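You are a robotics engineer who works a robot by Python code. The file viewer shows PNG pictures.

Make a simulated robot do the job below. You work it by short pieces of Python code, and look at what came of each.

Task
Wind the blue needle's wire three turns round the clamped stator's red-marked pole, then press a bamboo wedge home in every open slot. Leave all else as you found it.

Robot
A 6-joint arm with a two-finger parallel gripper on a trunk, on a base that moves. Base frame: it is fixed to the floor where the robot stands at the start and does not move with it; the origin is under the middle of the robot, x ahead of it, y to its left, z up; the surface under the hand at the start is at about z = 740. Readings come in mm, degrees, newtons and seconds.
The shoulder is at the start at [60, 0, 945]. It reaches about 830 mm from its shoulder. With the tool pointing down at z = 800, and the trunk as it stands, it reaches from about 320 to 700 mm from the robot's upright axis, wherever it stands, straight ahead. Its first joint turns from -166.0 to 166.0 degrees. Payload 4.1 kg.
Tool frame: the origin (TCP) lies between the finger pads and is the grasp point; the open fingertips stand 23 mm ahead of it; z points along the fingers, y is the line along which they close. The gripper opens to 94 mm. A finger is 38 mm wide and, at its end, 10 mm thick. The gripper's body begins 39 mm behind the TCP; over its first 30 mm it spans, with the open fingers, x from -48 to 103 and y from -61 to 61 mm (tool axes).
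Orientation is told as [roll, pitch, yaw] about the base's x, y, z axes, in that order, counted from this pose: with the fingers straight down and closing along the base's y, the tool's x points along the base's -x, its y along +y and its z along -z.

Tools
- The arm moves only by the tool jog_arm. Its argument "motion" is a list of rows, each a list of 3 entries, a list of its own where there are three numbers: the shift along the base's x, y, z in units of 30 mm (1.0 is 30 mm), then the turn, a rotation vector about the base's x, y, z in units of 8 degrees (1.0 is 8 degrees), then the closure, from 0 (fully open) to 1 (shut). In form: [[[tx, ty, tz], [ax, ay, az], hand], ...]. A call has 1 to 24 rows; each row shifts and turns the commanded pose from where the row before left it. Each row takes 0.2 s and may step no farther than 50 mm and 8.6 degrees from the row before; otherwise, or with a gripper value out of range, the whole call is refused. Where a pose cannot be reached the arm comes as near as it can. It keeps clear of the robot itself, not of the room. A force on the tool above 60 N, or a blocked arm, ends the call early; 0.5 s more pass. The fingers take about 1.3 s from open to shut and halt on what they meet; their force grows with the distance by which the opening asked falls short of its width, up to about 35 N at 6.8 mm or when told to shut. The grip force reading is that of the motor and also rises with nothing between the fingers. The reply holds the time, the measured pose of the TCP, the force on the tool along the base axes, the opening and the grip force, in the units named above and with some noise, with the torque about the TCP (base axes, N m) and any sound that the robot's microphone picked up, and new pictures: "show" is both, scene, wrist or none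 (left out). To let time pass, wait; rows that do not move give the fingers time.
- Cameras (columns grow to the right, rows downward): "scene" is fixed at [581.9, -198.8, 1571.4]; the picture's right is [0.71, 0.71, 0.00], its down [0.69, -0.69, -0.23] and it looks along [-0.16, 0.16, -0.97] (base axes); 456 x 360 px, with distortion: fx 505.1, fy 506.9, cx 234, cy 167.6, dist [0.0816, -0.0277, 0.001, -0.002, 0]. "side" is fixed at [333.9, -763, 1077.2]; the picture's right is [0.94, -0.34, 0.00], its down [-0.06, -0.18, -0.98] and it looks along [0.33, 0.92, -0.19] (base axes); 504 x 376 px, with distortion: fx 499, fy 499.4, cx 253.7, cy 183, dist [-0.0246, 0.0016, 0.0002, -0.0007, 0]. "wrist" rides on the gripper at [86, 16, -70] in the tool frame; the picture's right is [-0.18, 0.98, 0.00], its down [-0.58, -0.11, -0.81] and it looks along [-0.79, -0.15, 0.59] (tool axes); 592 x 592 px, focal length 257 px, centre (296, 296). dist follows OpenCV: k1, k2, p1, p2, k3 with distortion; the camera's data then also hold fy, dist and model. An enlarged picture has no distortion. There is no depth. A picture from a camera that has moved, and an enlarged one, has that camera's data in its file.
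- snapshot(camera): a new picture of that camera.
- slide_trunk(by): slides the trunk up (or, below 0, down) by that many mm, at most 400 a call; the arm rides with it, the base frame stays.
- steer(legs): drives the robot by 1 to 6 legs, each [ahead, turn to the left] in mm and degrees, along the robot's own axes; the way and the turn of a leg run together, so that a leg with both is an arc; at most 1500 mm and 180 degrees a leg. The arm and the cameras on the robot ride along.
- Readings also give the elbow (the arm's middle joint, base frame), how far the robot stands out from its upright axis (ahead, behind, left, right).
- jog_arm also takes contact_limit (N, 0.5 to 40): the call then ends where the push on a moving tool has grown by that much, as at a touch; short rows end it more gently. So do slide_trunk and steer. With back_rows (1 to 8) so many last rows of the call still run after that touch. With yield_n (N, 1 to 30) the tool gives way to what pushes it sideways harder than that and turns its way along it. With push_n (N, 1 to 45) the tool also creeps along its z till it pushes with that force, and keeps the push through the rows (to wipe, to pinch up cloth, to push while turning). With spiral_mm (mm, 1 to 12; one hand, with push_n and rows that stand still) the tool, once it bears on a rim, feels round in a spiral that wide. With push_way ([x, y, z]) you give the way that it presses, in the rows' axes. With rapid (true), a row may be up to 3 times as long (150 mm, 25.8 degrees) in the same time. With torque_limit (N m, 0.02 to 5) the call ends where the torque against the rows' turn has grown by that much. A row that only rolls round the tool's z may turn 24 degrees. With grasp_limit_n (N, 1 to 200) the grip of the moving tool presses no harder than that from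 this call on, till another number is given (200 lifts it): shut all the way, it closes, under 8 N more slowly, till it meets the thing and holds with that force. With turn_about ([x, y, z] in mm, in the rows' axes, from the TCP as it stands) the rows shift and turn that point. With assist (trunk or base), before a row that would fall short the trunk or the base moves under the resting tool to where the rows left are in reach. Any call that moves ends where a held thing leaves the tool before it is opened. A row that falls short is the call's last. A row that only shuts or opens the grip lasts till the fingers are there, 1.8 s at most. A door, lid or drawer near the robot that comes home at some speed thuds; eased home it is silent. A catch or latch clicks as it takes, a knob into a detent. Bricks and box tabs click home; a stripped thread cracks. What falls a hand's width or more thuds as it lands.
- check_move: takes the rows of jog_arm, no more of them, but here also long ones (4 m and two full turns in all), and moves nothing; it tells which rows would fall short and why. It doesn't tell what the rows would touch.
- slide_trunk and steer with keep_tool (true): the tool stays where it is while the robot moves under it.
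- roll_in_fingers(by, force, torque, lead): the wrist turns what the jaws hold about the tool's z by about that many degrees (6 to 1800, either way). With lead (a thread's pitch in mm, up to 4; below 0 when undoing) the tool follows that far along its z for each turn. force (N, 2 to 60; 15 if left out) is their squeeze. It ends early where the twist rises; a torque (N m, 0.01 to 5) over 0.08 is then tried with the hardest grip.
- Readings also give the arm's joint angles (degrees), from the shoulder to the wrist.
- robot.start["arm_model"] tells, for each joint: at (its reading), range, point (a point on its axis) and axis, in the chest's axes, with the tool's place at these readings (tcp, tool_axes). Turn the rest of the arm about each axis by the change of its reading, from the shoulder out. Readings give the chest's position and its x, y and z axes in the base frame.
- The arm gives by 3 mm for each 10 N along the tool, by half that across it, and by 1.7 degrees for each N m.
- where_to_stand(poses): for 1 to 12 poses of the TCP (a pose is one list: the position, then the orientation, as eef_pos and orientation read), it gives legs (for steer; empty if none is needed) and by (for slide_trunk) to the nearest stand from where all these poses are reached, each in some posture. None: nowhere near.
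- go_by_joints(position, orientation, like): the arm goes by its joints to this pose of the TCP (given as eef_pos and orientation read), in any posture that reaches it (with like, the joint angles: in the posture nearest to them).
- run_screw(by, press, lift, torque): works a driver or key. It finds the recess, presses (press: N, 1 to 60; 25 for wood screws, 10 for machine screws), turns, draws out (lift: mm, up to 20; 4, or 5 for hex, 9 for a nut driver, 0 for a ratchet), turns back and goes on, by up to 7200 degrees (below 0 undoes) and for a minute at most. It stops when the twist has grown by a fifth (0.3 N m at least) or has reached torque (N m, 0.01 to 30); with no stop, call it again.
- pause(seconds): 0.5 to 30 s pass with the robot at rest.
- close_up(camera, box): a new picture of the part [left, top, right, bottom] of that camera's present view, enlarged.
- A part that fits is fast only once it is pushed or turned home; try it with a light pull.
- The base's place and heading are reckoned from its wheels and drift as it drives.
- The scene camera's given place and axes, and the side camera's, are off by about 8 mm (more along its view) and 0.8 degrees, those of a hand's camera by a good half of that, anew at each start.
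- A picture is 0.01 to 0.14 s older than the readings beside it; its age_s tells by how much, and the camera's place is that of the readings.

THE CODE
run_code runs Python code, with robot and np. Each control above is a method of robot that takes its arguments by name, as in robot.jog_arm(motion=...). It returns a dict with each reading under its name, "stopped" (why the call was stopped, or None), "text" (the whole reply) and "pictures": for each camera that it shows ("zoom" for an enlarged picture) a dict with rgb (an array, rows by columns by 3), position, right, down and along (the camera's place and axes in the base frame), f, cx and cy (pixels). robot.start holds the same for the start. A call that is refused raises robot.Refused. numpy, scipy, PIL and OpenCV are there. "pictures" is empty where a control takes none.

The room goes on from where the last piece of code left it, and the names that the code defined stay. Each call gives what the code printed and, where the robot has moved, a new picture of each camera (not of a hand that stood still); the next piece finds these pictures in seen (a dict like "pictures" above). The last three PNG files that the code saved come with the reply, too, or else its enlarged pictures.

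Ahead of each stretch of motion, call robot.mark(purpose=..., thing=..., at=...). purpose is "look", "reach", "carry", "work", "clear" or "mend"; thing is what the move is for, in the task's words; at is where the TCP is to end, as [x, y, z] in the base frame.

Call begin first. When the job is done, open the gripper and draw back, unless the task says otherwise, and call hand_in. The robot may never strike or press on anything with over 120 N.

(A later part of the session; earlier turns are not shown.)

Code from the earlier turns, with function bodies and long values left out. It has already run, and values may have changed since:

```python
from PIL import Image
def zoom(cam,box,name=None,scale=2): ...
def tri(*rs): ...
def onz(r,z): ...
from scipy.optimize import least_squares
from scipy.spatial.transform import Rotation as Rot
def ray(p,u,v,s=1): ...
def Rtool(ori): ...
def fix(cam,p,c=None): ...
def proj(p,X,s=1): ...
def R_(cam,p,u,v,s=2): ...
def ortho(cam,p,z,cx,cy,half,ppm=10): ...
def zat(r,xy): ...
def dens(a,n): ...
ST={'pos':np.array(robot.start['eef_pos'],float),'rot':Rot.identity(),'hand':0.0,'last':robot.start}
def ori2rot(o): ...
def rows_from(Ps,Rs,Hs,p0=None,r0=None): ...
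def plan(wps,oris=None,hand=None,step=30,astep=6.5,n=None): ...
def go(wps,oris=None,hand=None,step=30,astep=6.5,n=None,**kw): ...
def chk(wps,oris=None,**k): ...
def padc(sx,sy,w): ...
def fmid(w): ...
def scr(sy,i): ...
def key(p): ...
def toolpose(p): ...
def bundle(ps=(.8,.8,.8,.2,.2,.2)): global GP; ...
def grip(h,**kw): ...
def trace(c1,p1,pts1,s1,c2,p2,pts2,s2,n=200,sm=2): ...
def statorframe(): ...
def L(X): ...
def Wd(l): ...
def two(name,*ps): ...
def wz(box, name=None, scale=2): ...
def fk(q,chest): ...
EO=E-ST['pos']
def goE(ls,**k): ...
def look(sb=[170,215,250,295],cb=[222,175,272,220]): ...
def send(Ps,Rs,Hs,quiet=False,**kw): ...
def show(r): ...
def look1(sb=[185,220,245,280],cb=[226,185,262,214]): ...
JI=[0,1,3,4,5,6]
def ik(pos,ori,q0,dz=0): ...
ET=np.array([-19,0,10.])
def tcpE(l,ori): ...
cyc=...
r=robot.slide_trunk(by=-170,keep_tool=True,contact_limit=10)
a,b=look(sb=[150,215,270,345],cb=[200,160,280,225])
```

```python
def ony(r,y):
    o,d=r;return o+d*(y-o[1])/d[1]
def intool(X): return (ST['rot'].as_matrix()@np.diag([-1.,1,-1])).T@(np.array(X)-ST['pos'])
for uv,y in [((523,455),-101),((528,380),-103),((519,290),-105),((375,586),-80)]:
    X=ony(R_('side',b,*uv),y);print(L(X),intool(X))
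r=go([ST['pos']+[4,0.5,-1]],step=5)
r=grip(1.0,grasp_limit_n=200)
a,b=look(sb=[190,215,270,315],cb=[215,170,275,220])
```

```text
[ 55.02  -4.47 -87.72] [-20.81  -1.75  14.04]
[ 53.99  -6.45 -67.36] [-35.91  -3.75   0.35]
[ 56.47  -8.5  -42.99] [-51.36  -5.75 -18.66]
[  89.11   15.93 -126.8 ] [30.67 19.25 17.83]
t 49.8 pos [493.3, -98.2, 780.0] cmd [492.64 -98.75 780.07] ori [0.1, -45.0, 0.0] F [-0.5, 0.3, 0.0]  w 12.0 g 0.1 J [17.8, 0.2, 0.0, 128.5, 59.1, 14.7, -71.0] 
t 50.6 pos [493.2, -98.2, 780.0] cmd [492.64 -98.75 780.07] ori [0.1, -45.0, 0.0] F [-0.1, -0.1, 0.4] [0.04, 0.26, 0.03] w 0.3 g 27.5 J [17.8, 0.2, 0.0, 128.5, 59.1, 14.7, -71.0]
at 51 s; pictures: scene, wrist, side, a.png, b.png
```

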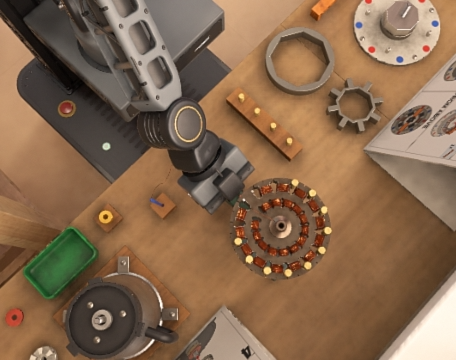

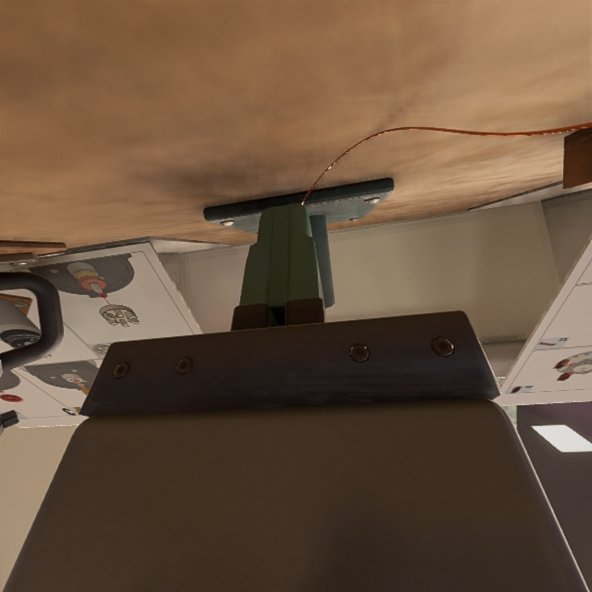

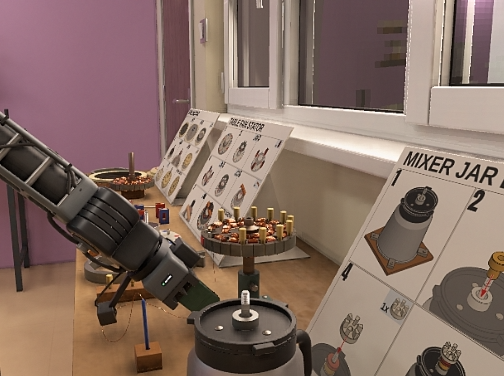

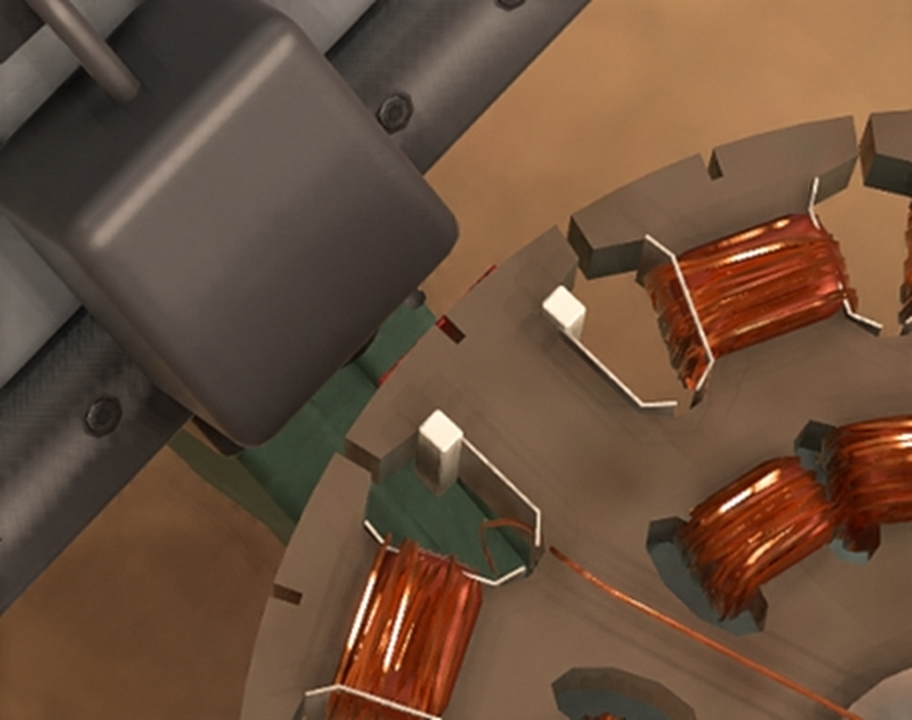

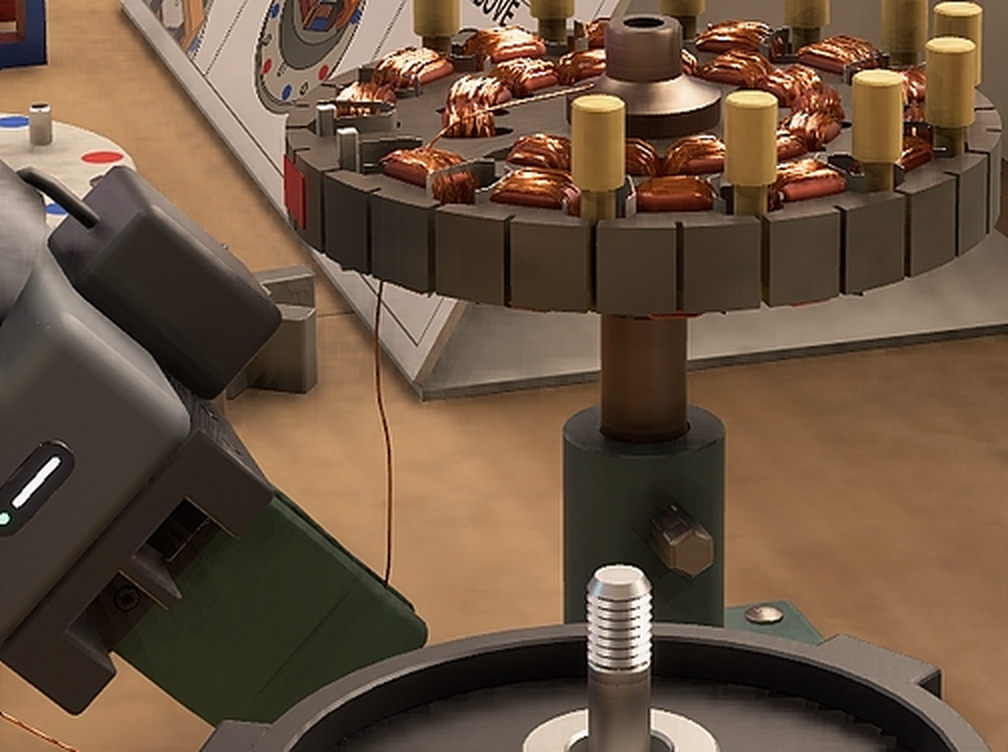

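```python
X=ony(R_('side',b,388,584),ST['pos'][1]);ET=intool(X);print(L(X),ET)
def Enow(): return L(ST['pos']+ST['rot'].as_matrix()@np.diag([-1.,1,-1])@ET)
def goE(ls,oris=None,**k):
    e0=ST['rot'].as_euler('xyz',degrees=True)
    oris=[e0]*len(ls) if oris is None else [([0,o,0] if np.isscalar(o) else o) for o in oris]
    r=go([tcpE(l,o) for l,o in zip(ls,oris)],oris,**k);print('E',Enow());return r
BA=np.array([50,-7.5,-18.]);Rr=69.5
ls=[[54+5*t/88,BA[1]+Rr*np.sin(np.radians(t)),BA[2]-Rr*np.cos(np.radians(t))] for t in (25,45,65,86)]
print(np.array(ls))
robot.mark(purpose='work',thing="blue needle's wire",at=list(tcpE(ls[-1],[0,-40,0])))
r=goE(ls,[-45,-44,-42,-40],step=8,contact_limit=4)
a,b=look(sb=[170,205,270,305],cb=[215,160,285,220]);c=wz([100,0,500,400],'c.png')
```

```text
[ 52.39  -2.18 -87.31] [-20.86   0.    12.11]
[[ 55.42  21.87 -80.99]
 [ 56.56  41.64 -67.14]
 [ 57.69  55.49 -47.37]
 [ 58.89  61.83 -22.85]]
t 55.3 pos [488.3, -33.9, 847.3] cmd [486.83 -34.64 846.59] ori [0.0, -40.3, -0.1] F [-0.1, -0.6, -0.8]  w 0.3 g 27.9 J [6.2, -7.9, 0.0, 122.5, 9.2, 25.6, -13.0] 
E [ 58.89  61.83 -22.85]
at 56 s; pictures: scene, wrist, side, a.png, b.png, c.png
```

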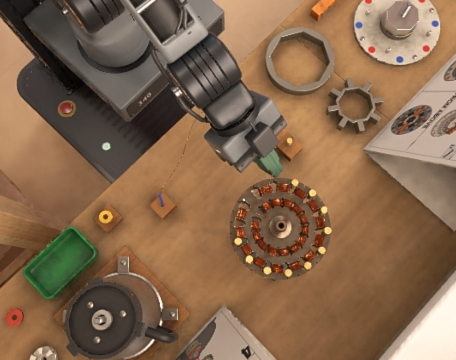

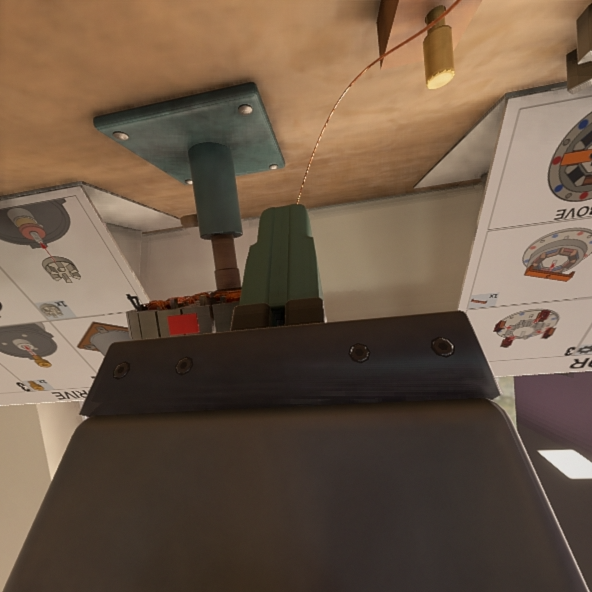

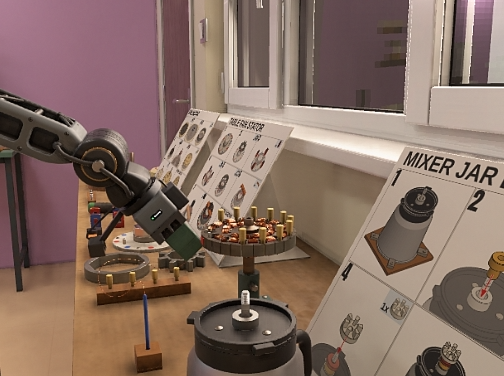

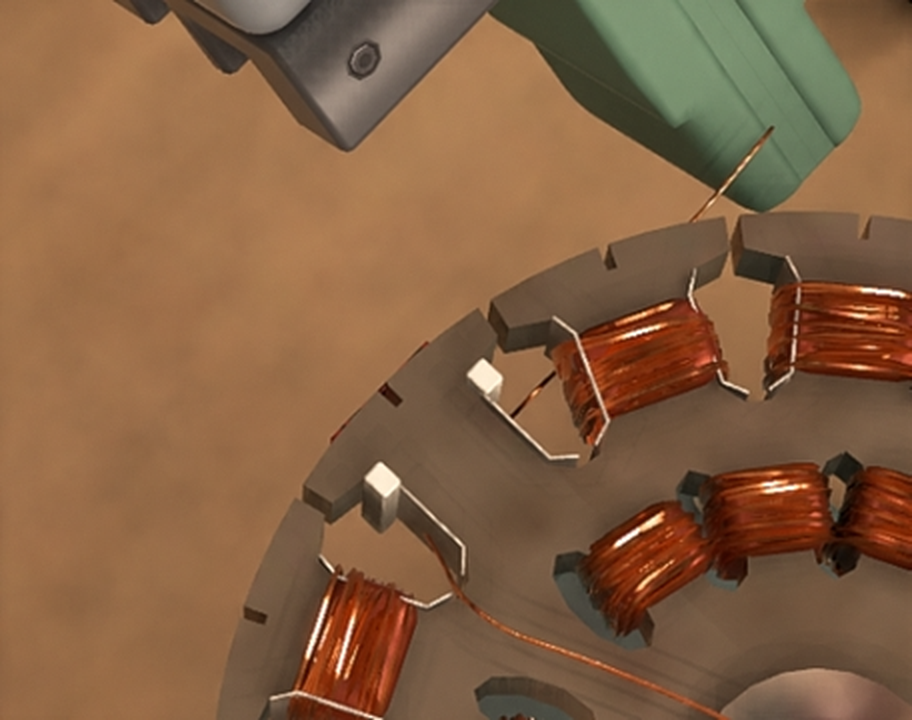

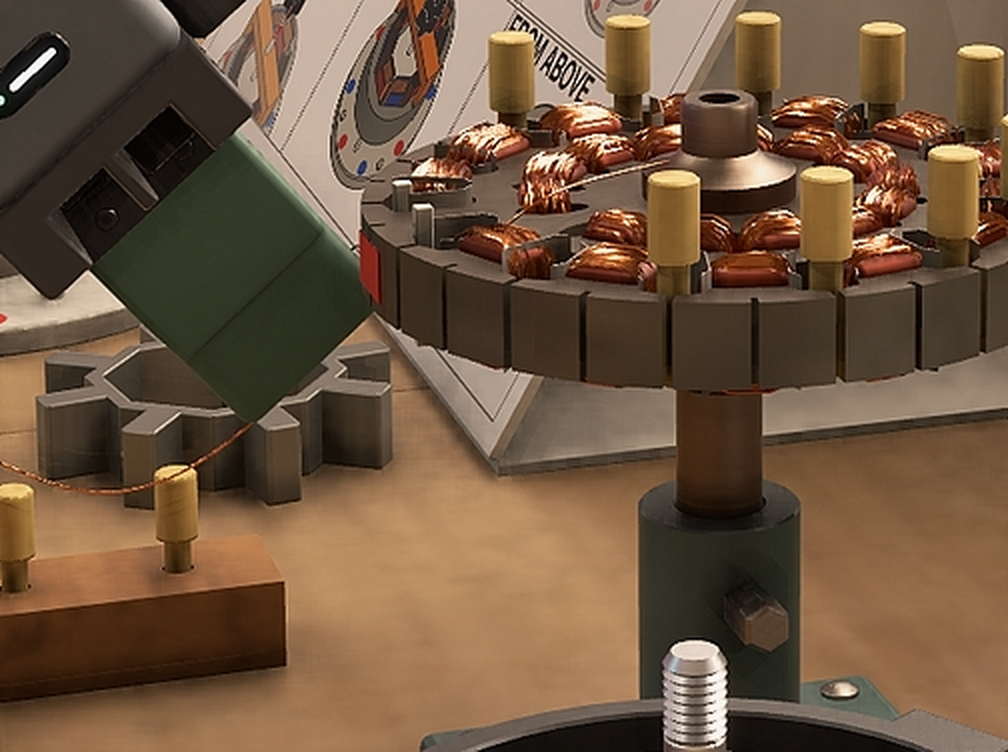

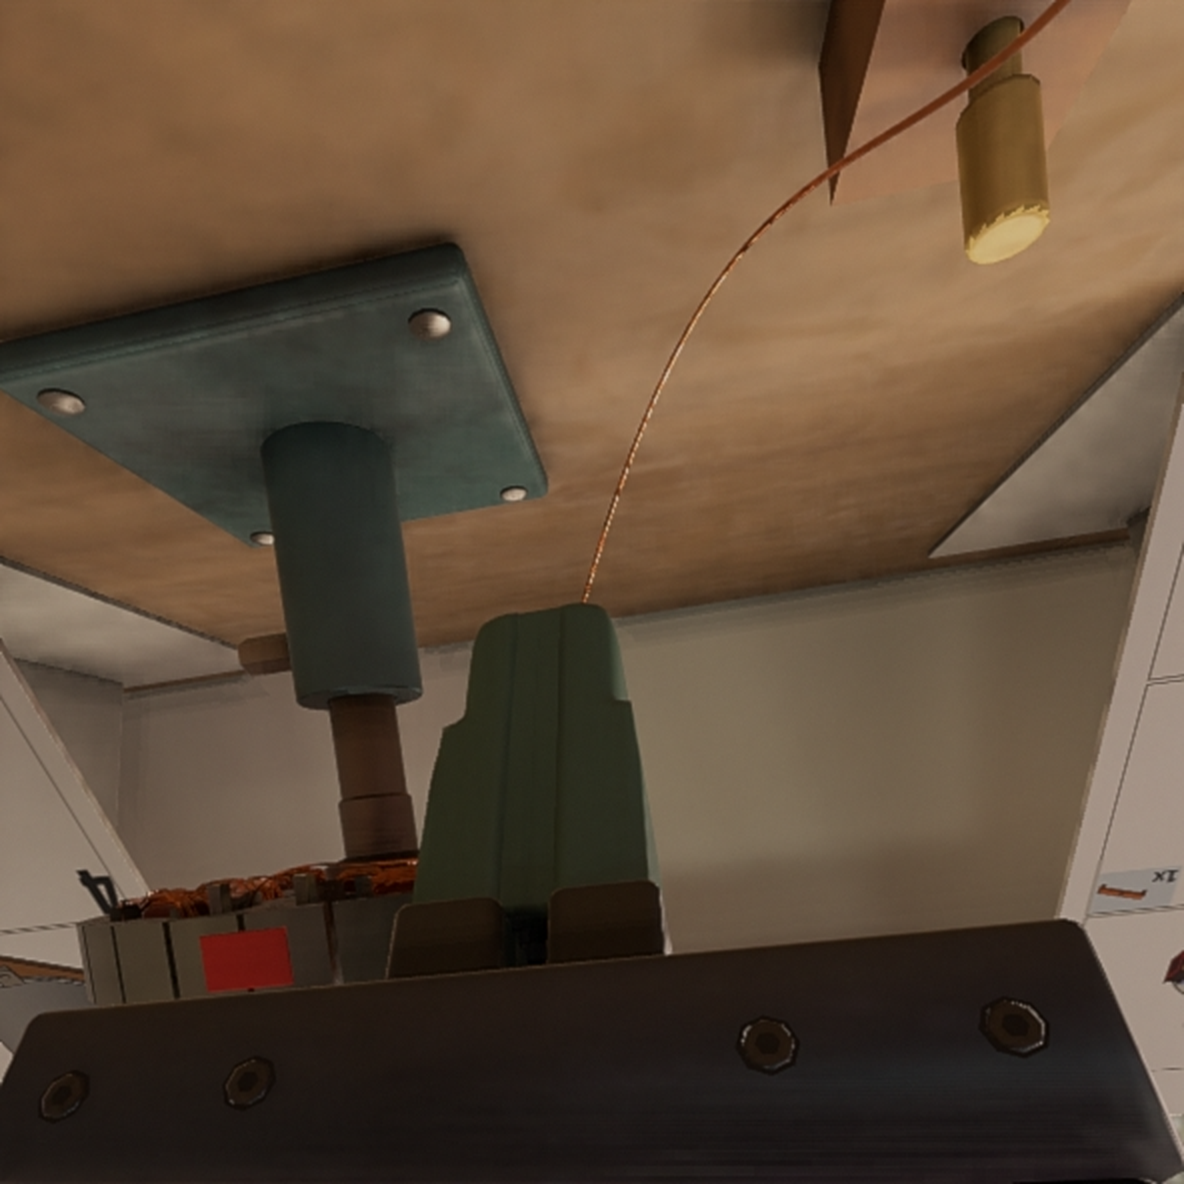

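```python
r=goE([[59,69,-20]],step=1.5,contact_limit=3)
a=zoom('scene',[230,178,280,218],'a.png');c=wz([150,270,250,345],'c.png')
```

```text
t 57.8 pos [486.9, -28.0, 848.6] cmd [486.85 -28.21 849.14] ori [0.1, -40.3, -0.3] F [-0.4, -1.1, -0.2]  w 0.3 g 27.9 J [5.2, -8.1, 0.0, 122.4, 7.6, 25.7, -10.7] stopped in row 7: the force on the tool changed by as much as was asked; the commanded pos
E [ 58.99  68.26 -20.3 ]
at 59 s; pictures: scene, wrist, side, a.png, c.png
```

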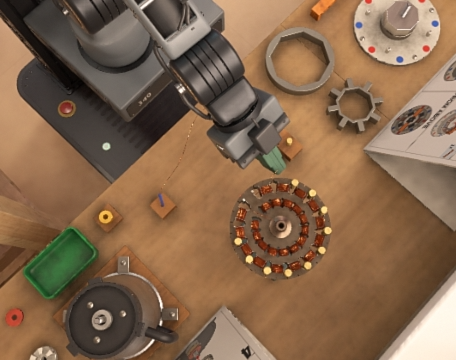

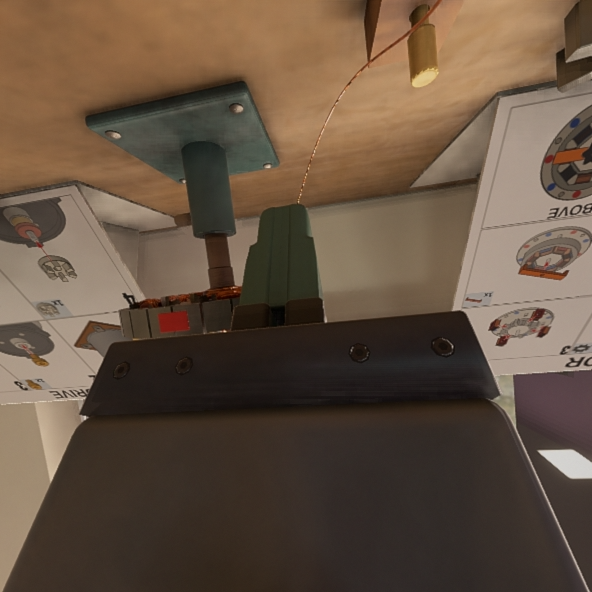

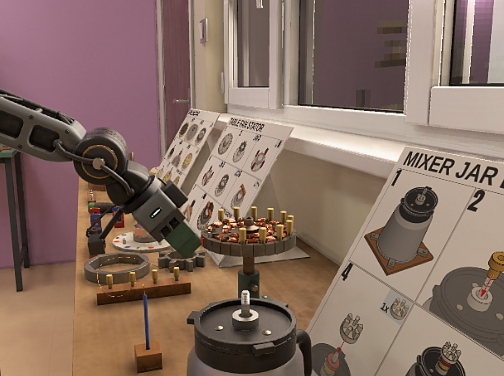

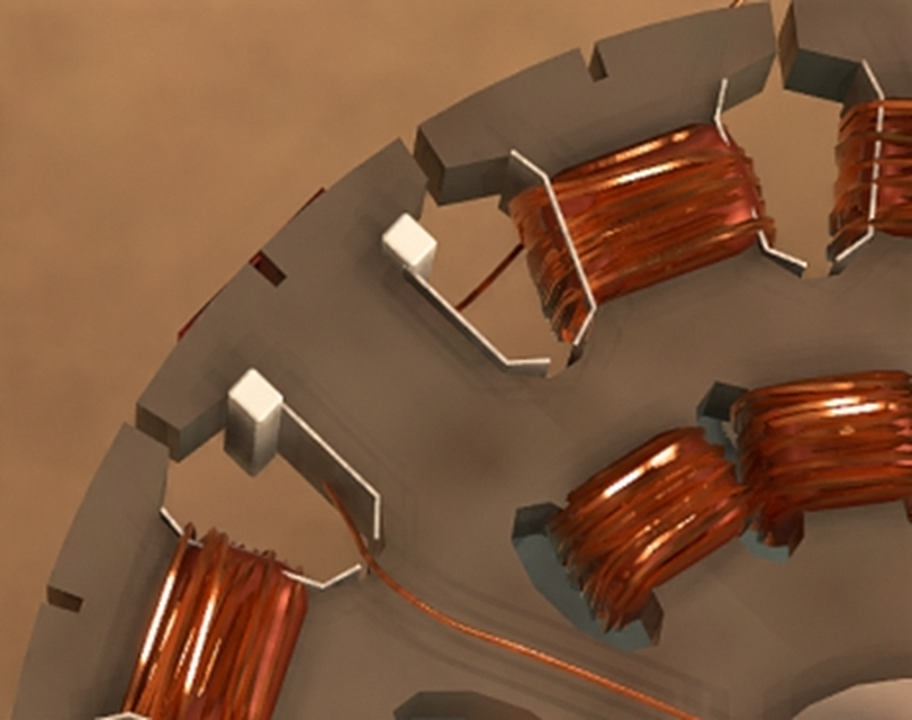

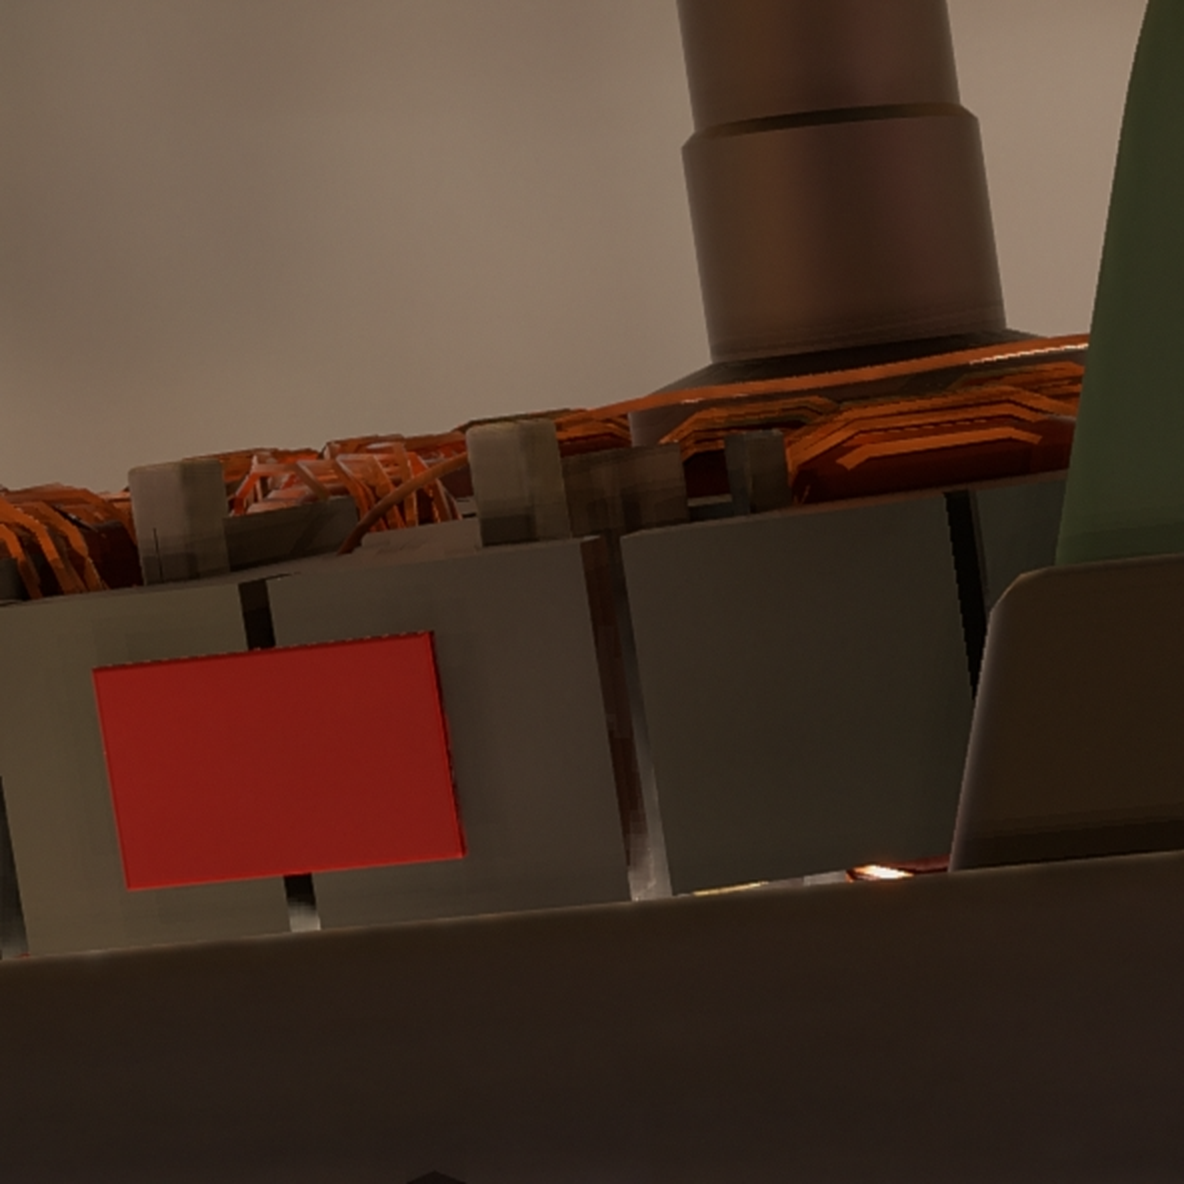

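```python
PB=np.array([59.5,10,-20.])
def polarB(ph,d,z): return [PB[0]+d*np.cos(np.radians(ph)),PB[1]+d*np.sin(np.radians(ph)),z]
ls=[polarB(86,57,-10),polarB(72,55,-2),polarB(55,52,4)]
robot.mark(purpose='work',thing="blue needle's wire",at=list(tcpE(ls[-1],[0,-20,0])))
r=goE(ls,[-36,-28,-20],step=6,astep=4,contact_limit=4)
a=zoom('scene',[225,165,285,220],'a.png');b=zoom('side',[165,200,245,280],'b.png')
```

```text
t 62.4 pos [455.7, -42.8, 882.4] cmd [456.25 -43.33 881.81] ori [0.0, -19.8, -0.2] F [1.2, -0.5, 0.0]  w 0.3 g 27.4 J [7.3, -6.1, 0.0, 109.3, 2.9, 57.2, -8.2] 
E [89.33 52.6   4.  ]
at 62 s; pictures: scene, wrist, side, a.png, b.png
```

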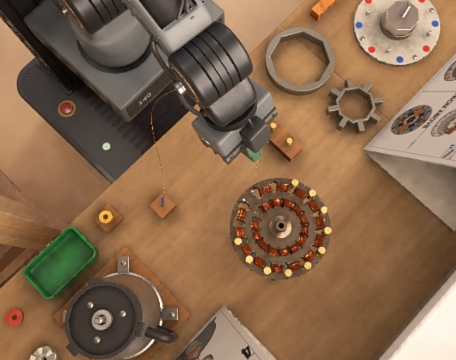

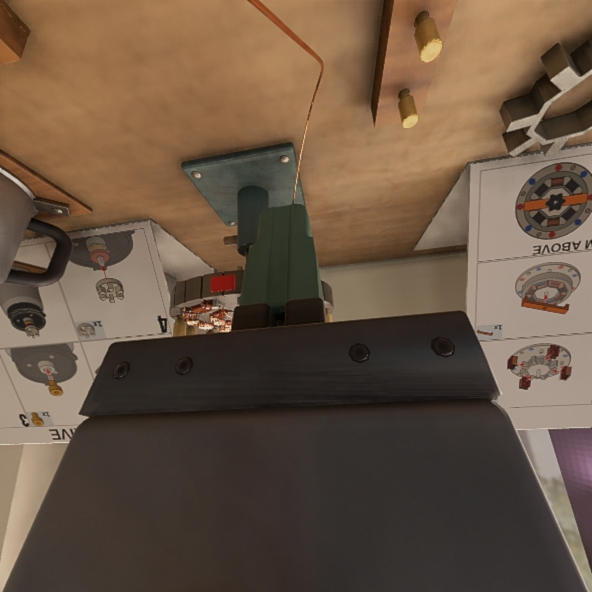

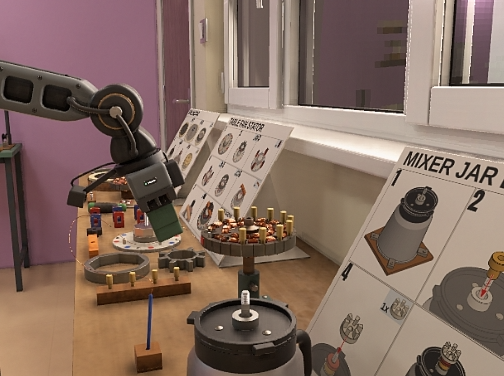

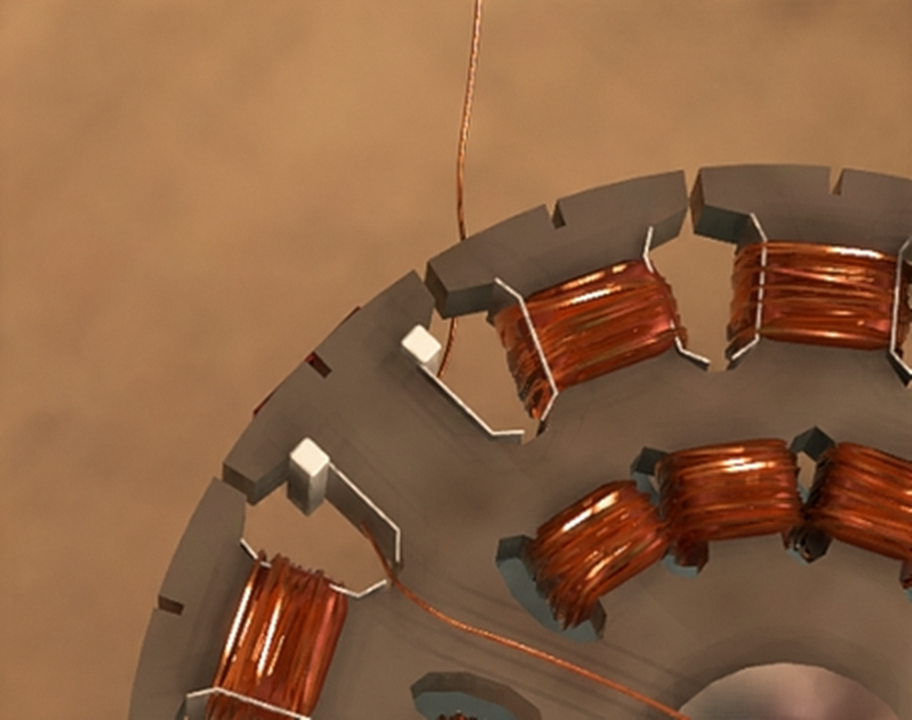

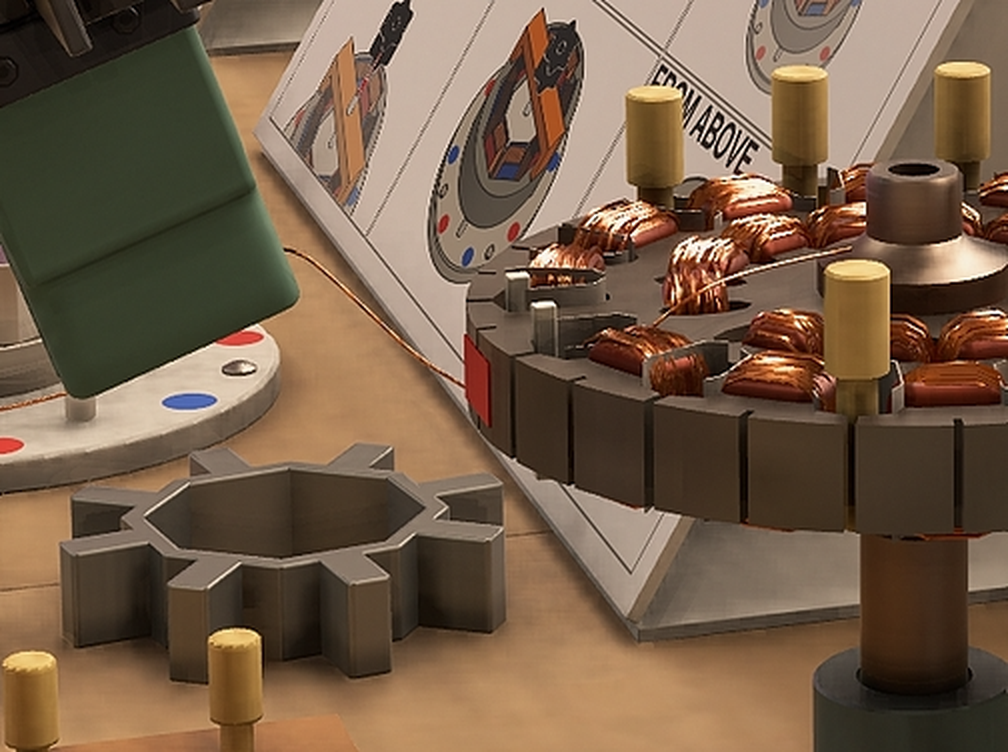

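```python
ls=[polarB(41,51,7),polarB(28,49.5,10)]
r=goE(ls,[-14,-10],step=4,astep=3,contact_limit=4)
def look1(sb=[165,200,235,270],cb=[228,172,274,212]):
    a=zoom('scene',cb);b=zoom('side',sb);two('a.png',a,b);im=Image.open('a.png');im.resize((im.width*3//2,im.height*3//2),Image.LANCZOS).save('a.png');return a,b
a,b=look1()
```

```text
t 64.3 pos [442.5, -61.7, 891.7] cmd [443.13 -62.44 891.87] ori [0.0, -10.0, 0.1] F [1.8, 0.0, -1.2]  w 0.3 g 28.2 J [10.0, -3.0, 0.0, 103.0, 1.8, 70.2, -10.5] 
E [103.21  33.24  10.  ]
at 65 s; pictures: scene, wrist, side, a.png
```

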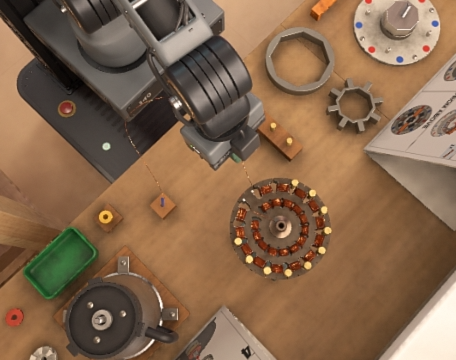

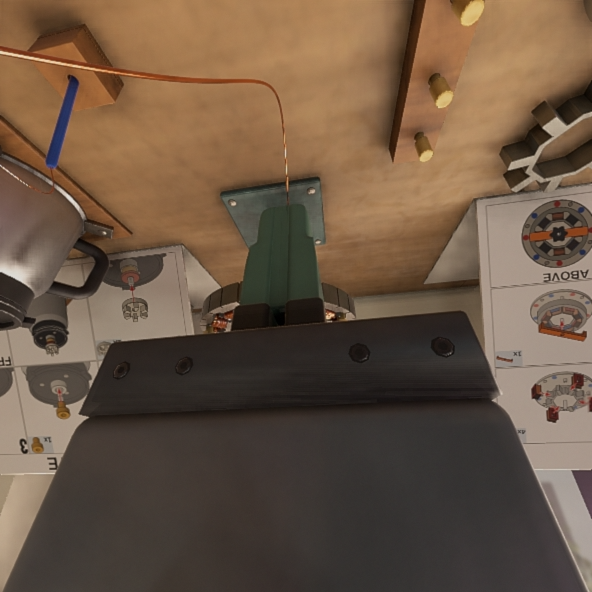

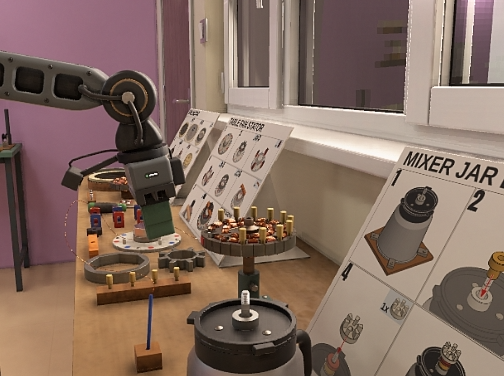

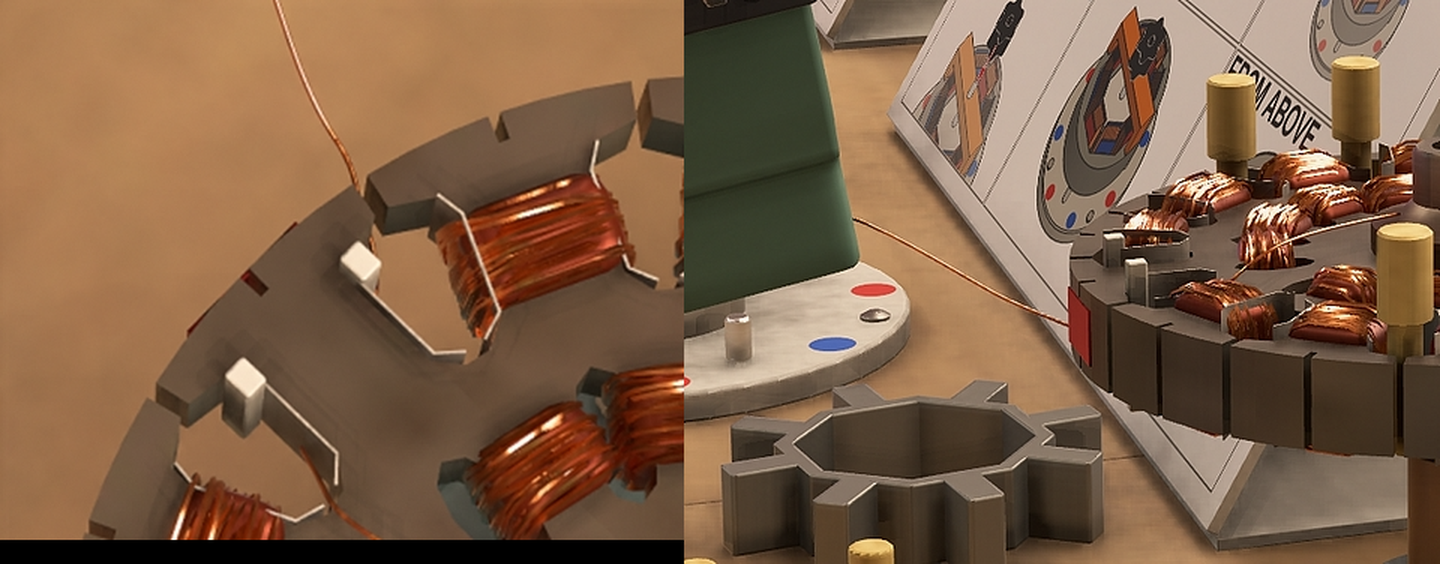

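```python
def elevB(el,d,ph): return [PB[0]+d*np.cos(np.radians(el))*np.cos(np.radians(ph)),PB[1]+d*np.cos(np.radians(el))*np.sin(np.radians(ph)),PB[2]+d*np.sin(np.radians(el))]
ls=[elevB(45,57,22),elevB(62,57,22),elevB(78,57,22)]
robot.mark(purpose='work',thing="blue needle's wire",at=list(tcpE(ls[-1],[0,0,0])))
r=goE(ls,[-5,0,0],step=5,astep=3,contact_limit=4)
a,b=look1(sb=[165,180,245,260]);c=wz([0,0,592,330],'c.png',1)
```

```text
t 68.7 pos [476.6, -80.5, 921.8] cmd [477.29 -81.82 921.43] ori [-0.1, 0.0, 0.1] F [-0.7, 0.4, -0.6]  w 0.3 g 27.8 J [10.9, 9.4, 0.0, 83.1, -0.2, 87.5, -10.9] 
E [70.49 14.44 35.75]
at 69 s; pictures: scene, wrist, side, a.png, c.png
```

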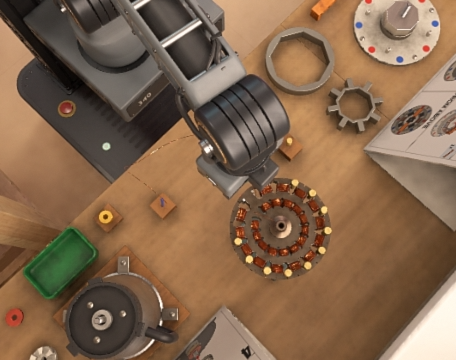

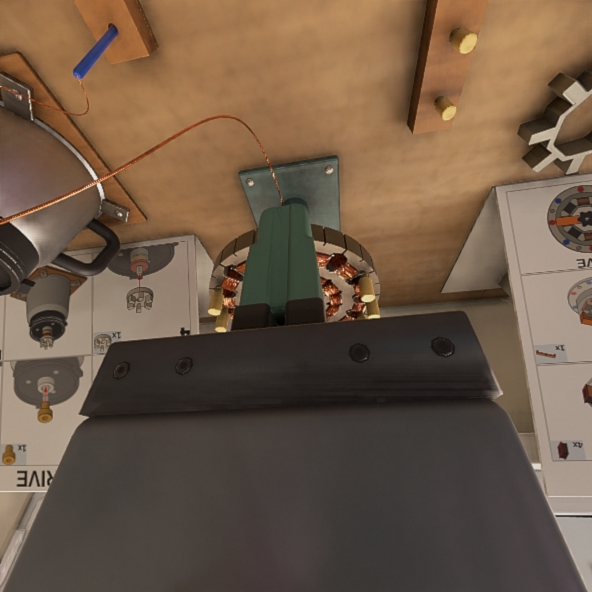

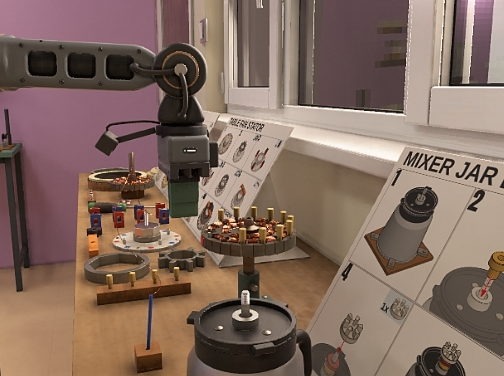

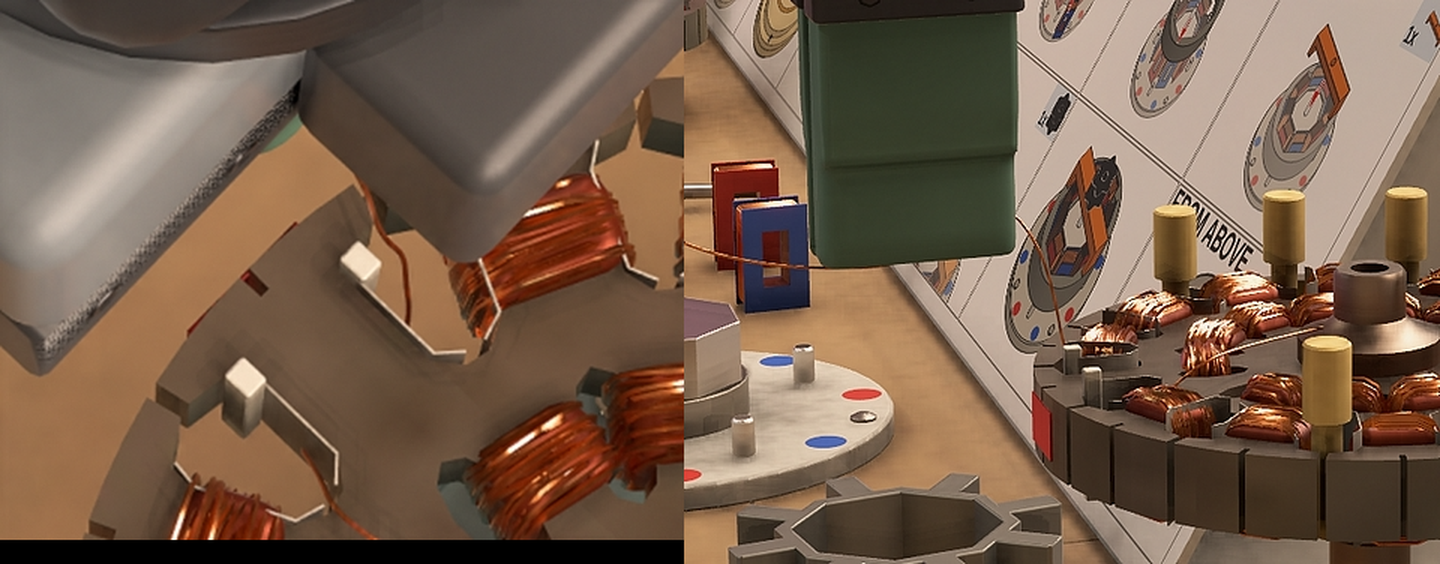

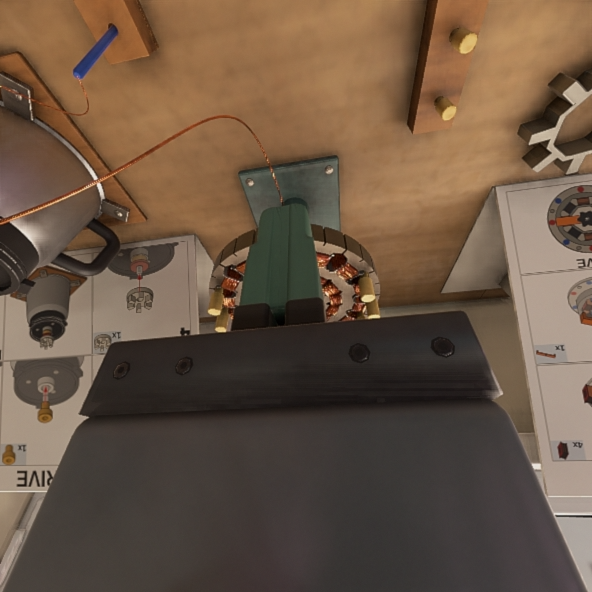

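```python
b=zoom('side',[60,170,230,340],'b.png',3);a=zoom('scene',[100,110,280,250],'a.png')
```

```text
at 69 s; pictures: b.png, a.png
```

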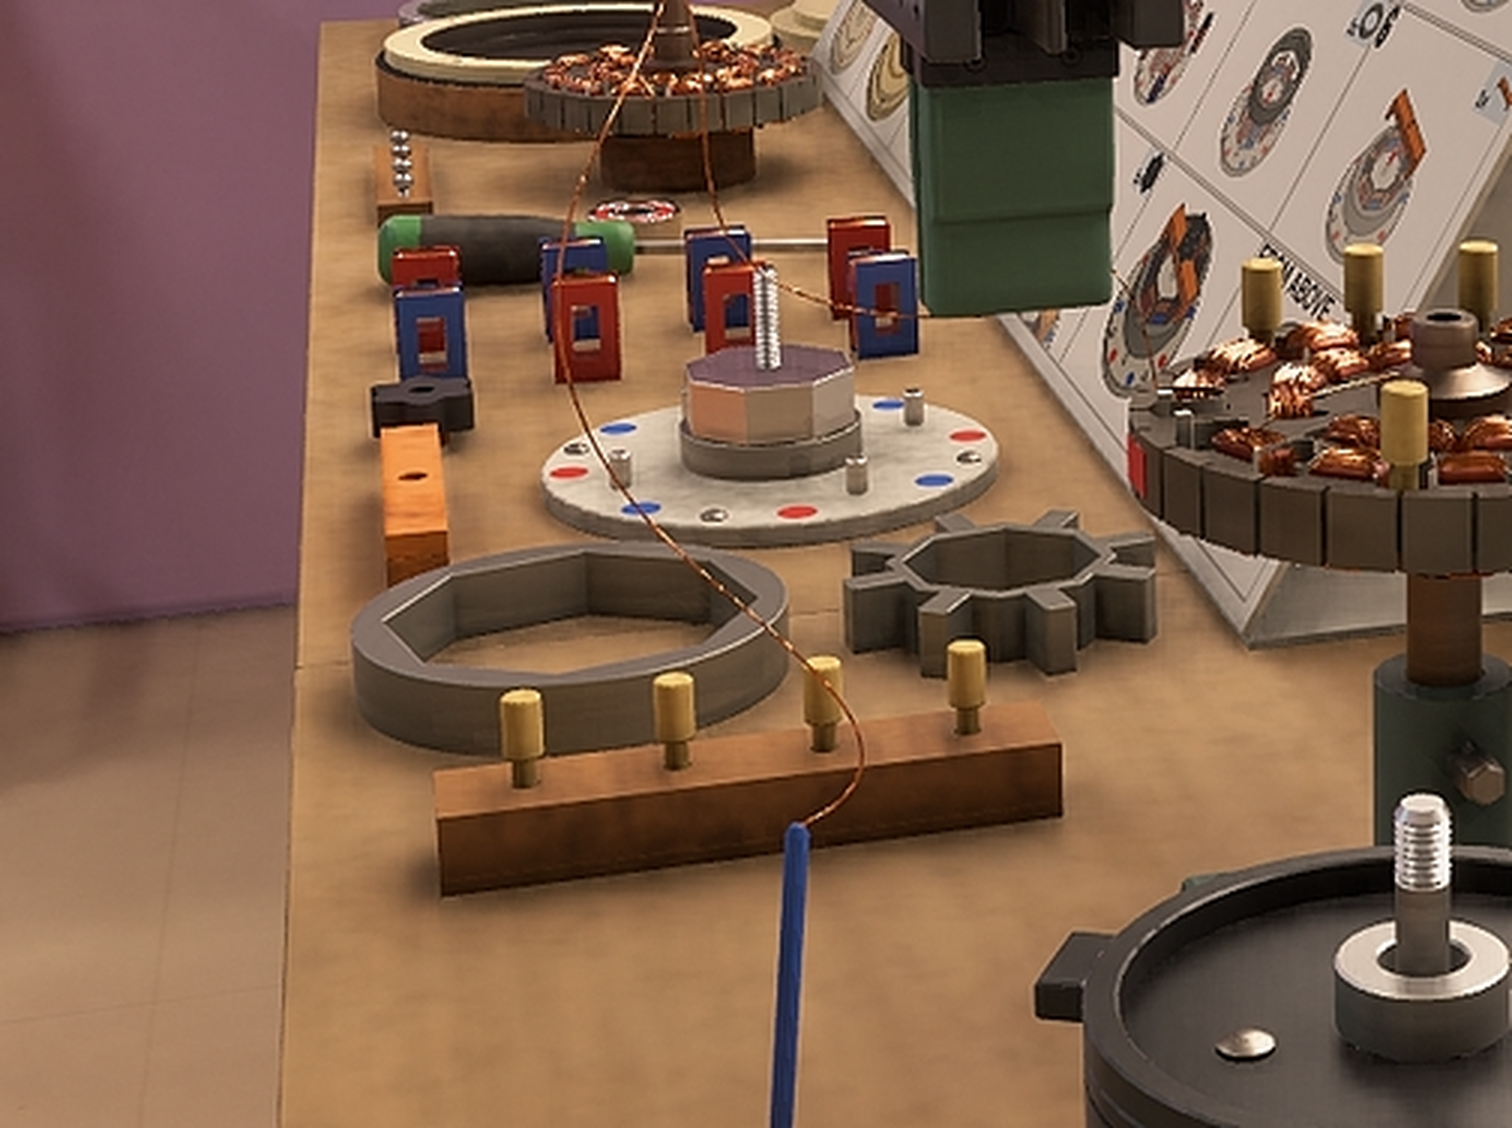

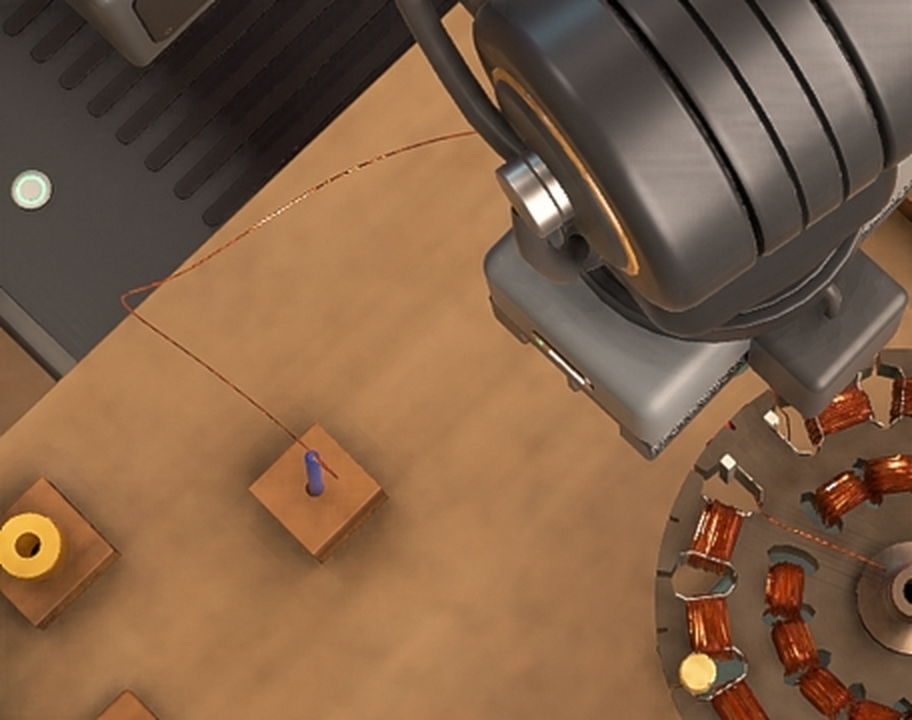

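```python
robot.mark(purpose='reach',thing="blue needle's wire",at=list(ST['pos']+[-62,-5,-8]))
r=grip(1-12/94)
b=zoom('side',[70,160,230,300],'b.png',2);c=wz([0,0,400,330],'c.png',1)
```

```text
t 69.4 pos [476.5, -80.6, 921.7] cmd [477.29 -81.82 921.43] ori [-0.1, 0.0, 0.1] F [0.8, -0.6, -0.8] [-0.19, 0.24, 0.04] w 12.0 g 0.5 J [10.9, 9.4, 0.0, 83.1, -0.2, 87.4, -10.9]
at 70 s; pictures: scene, wrist, side, b.png, c.png
```

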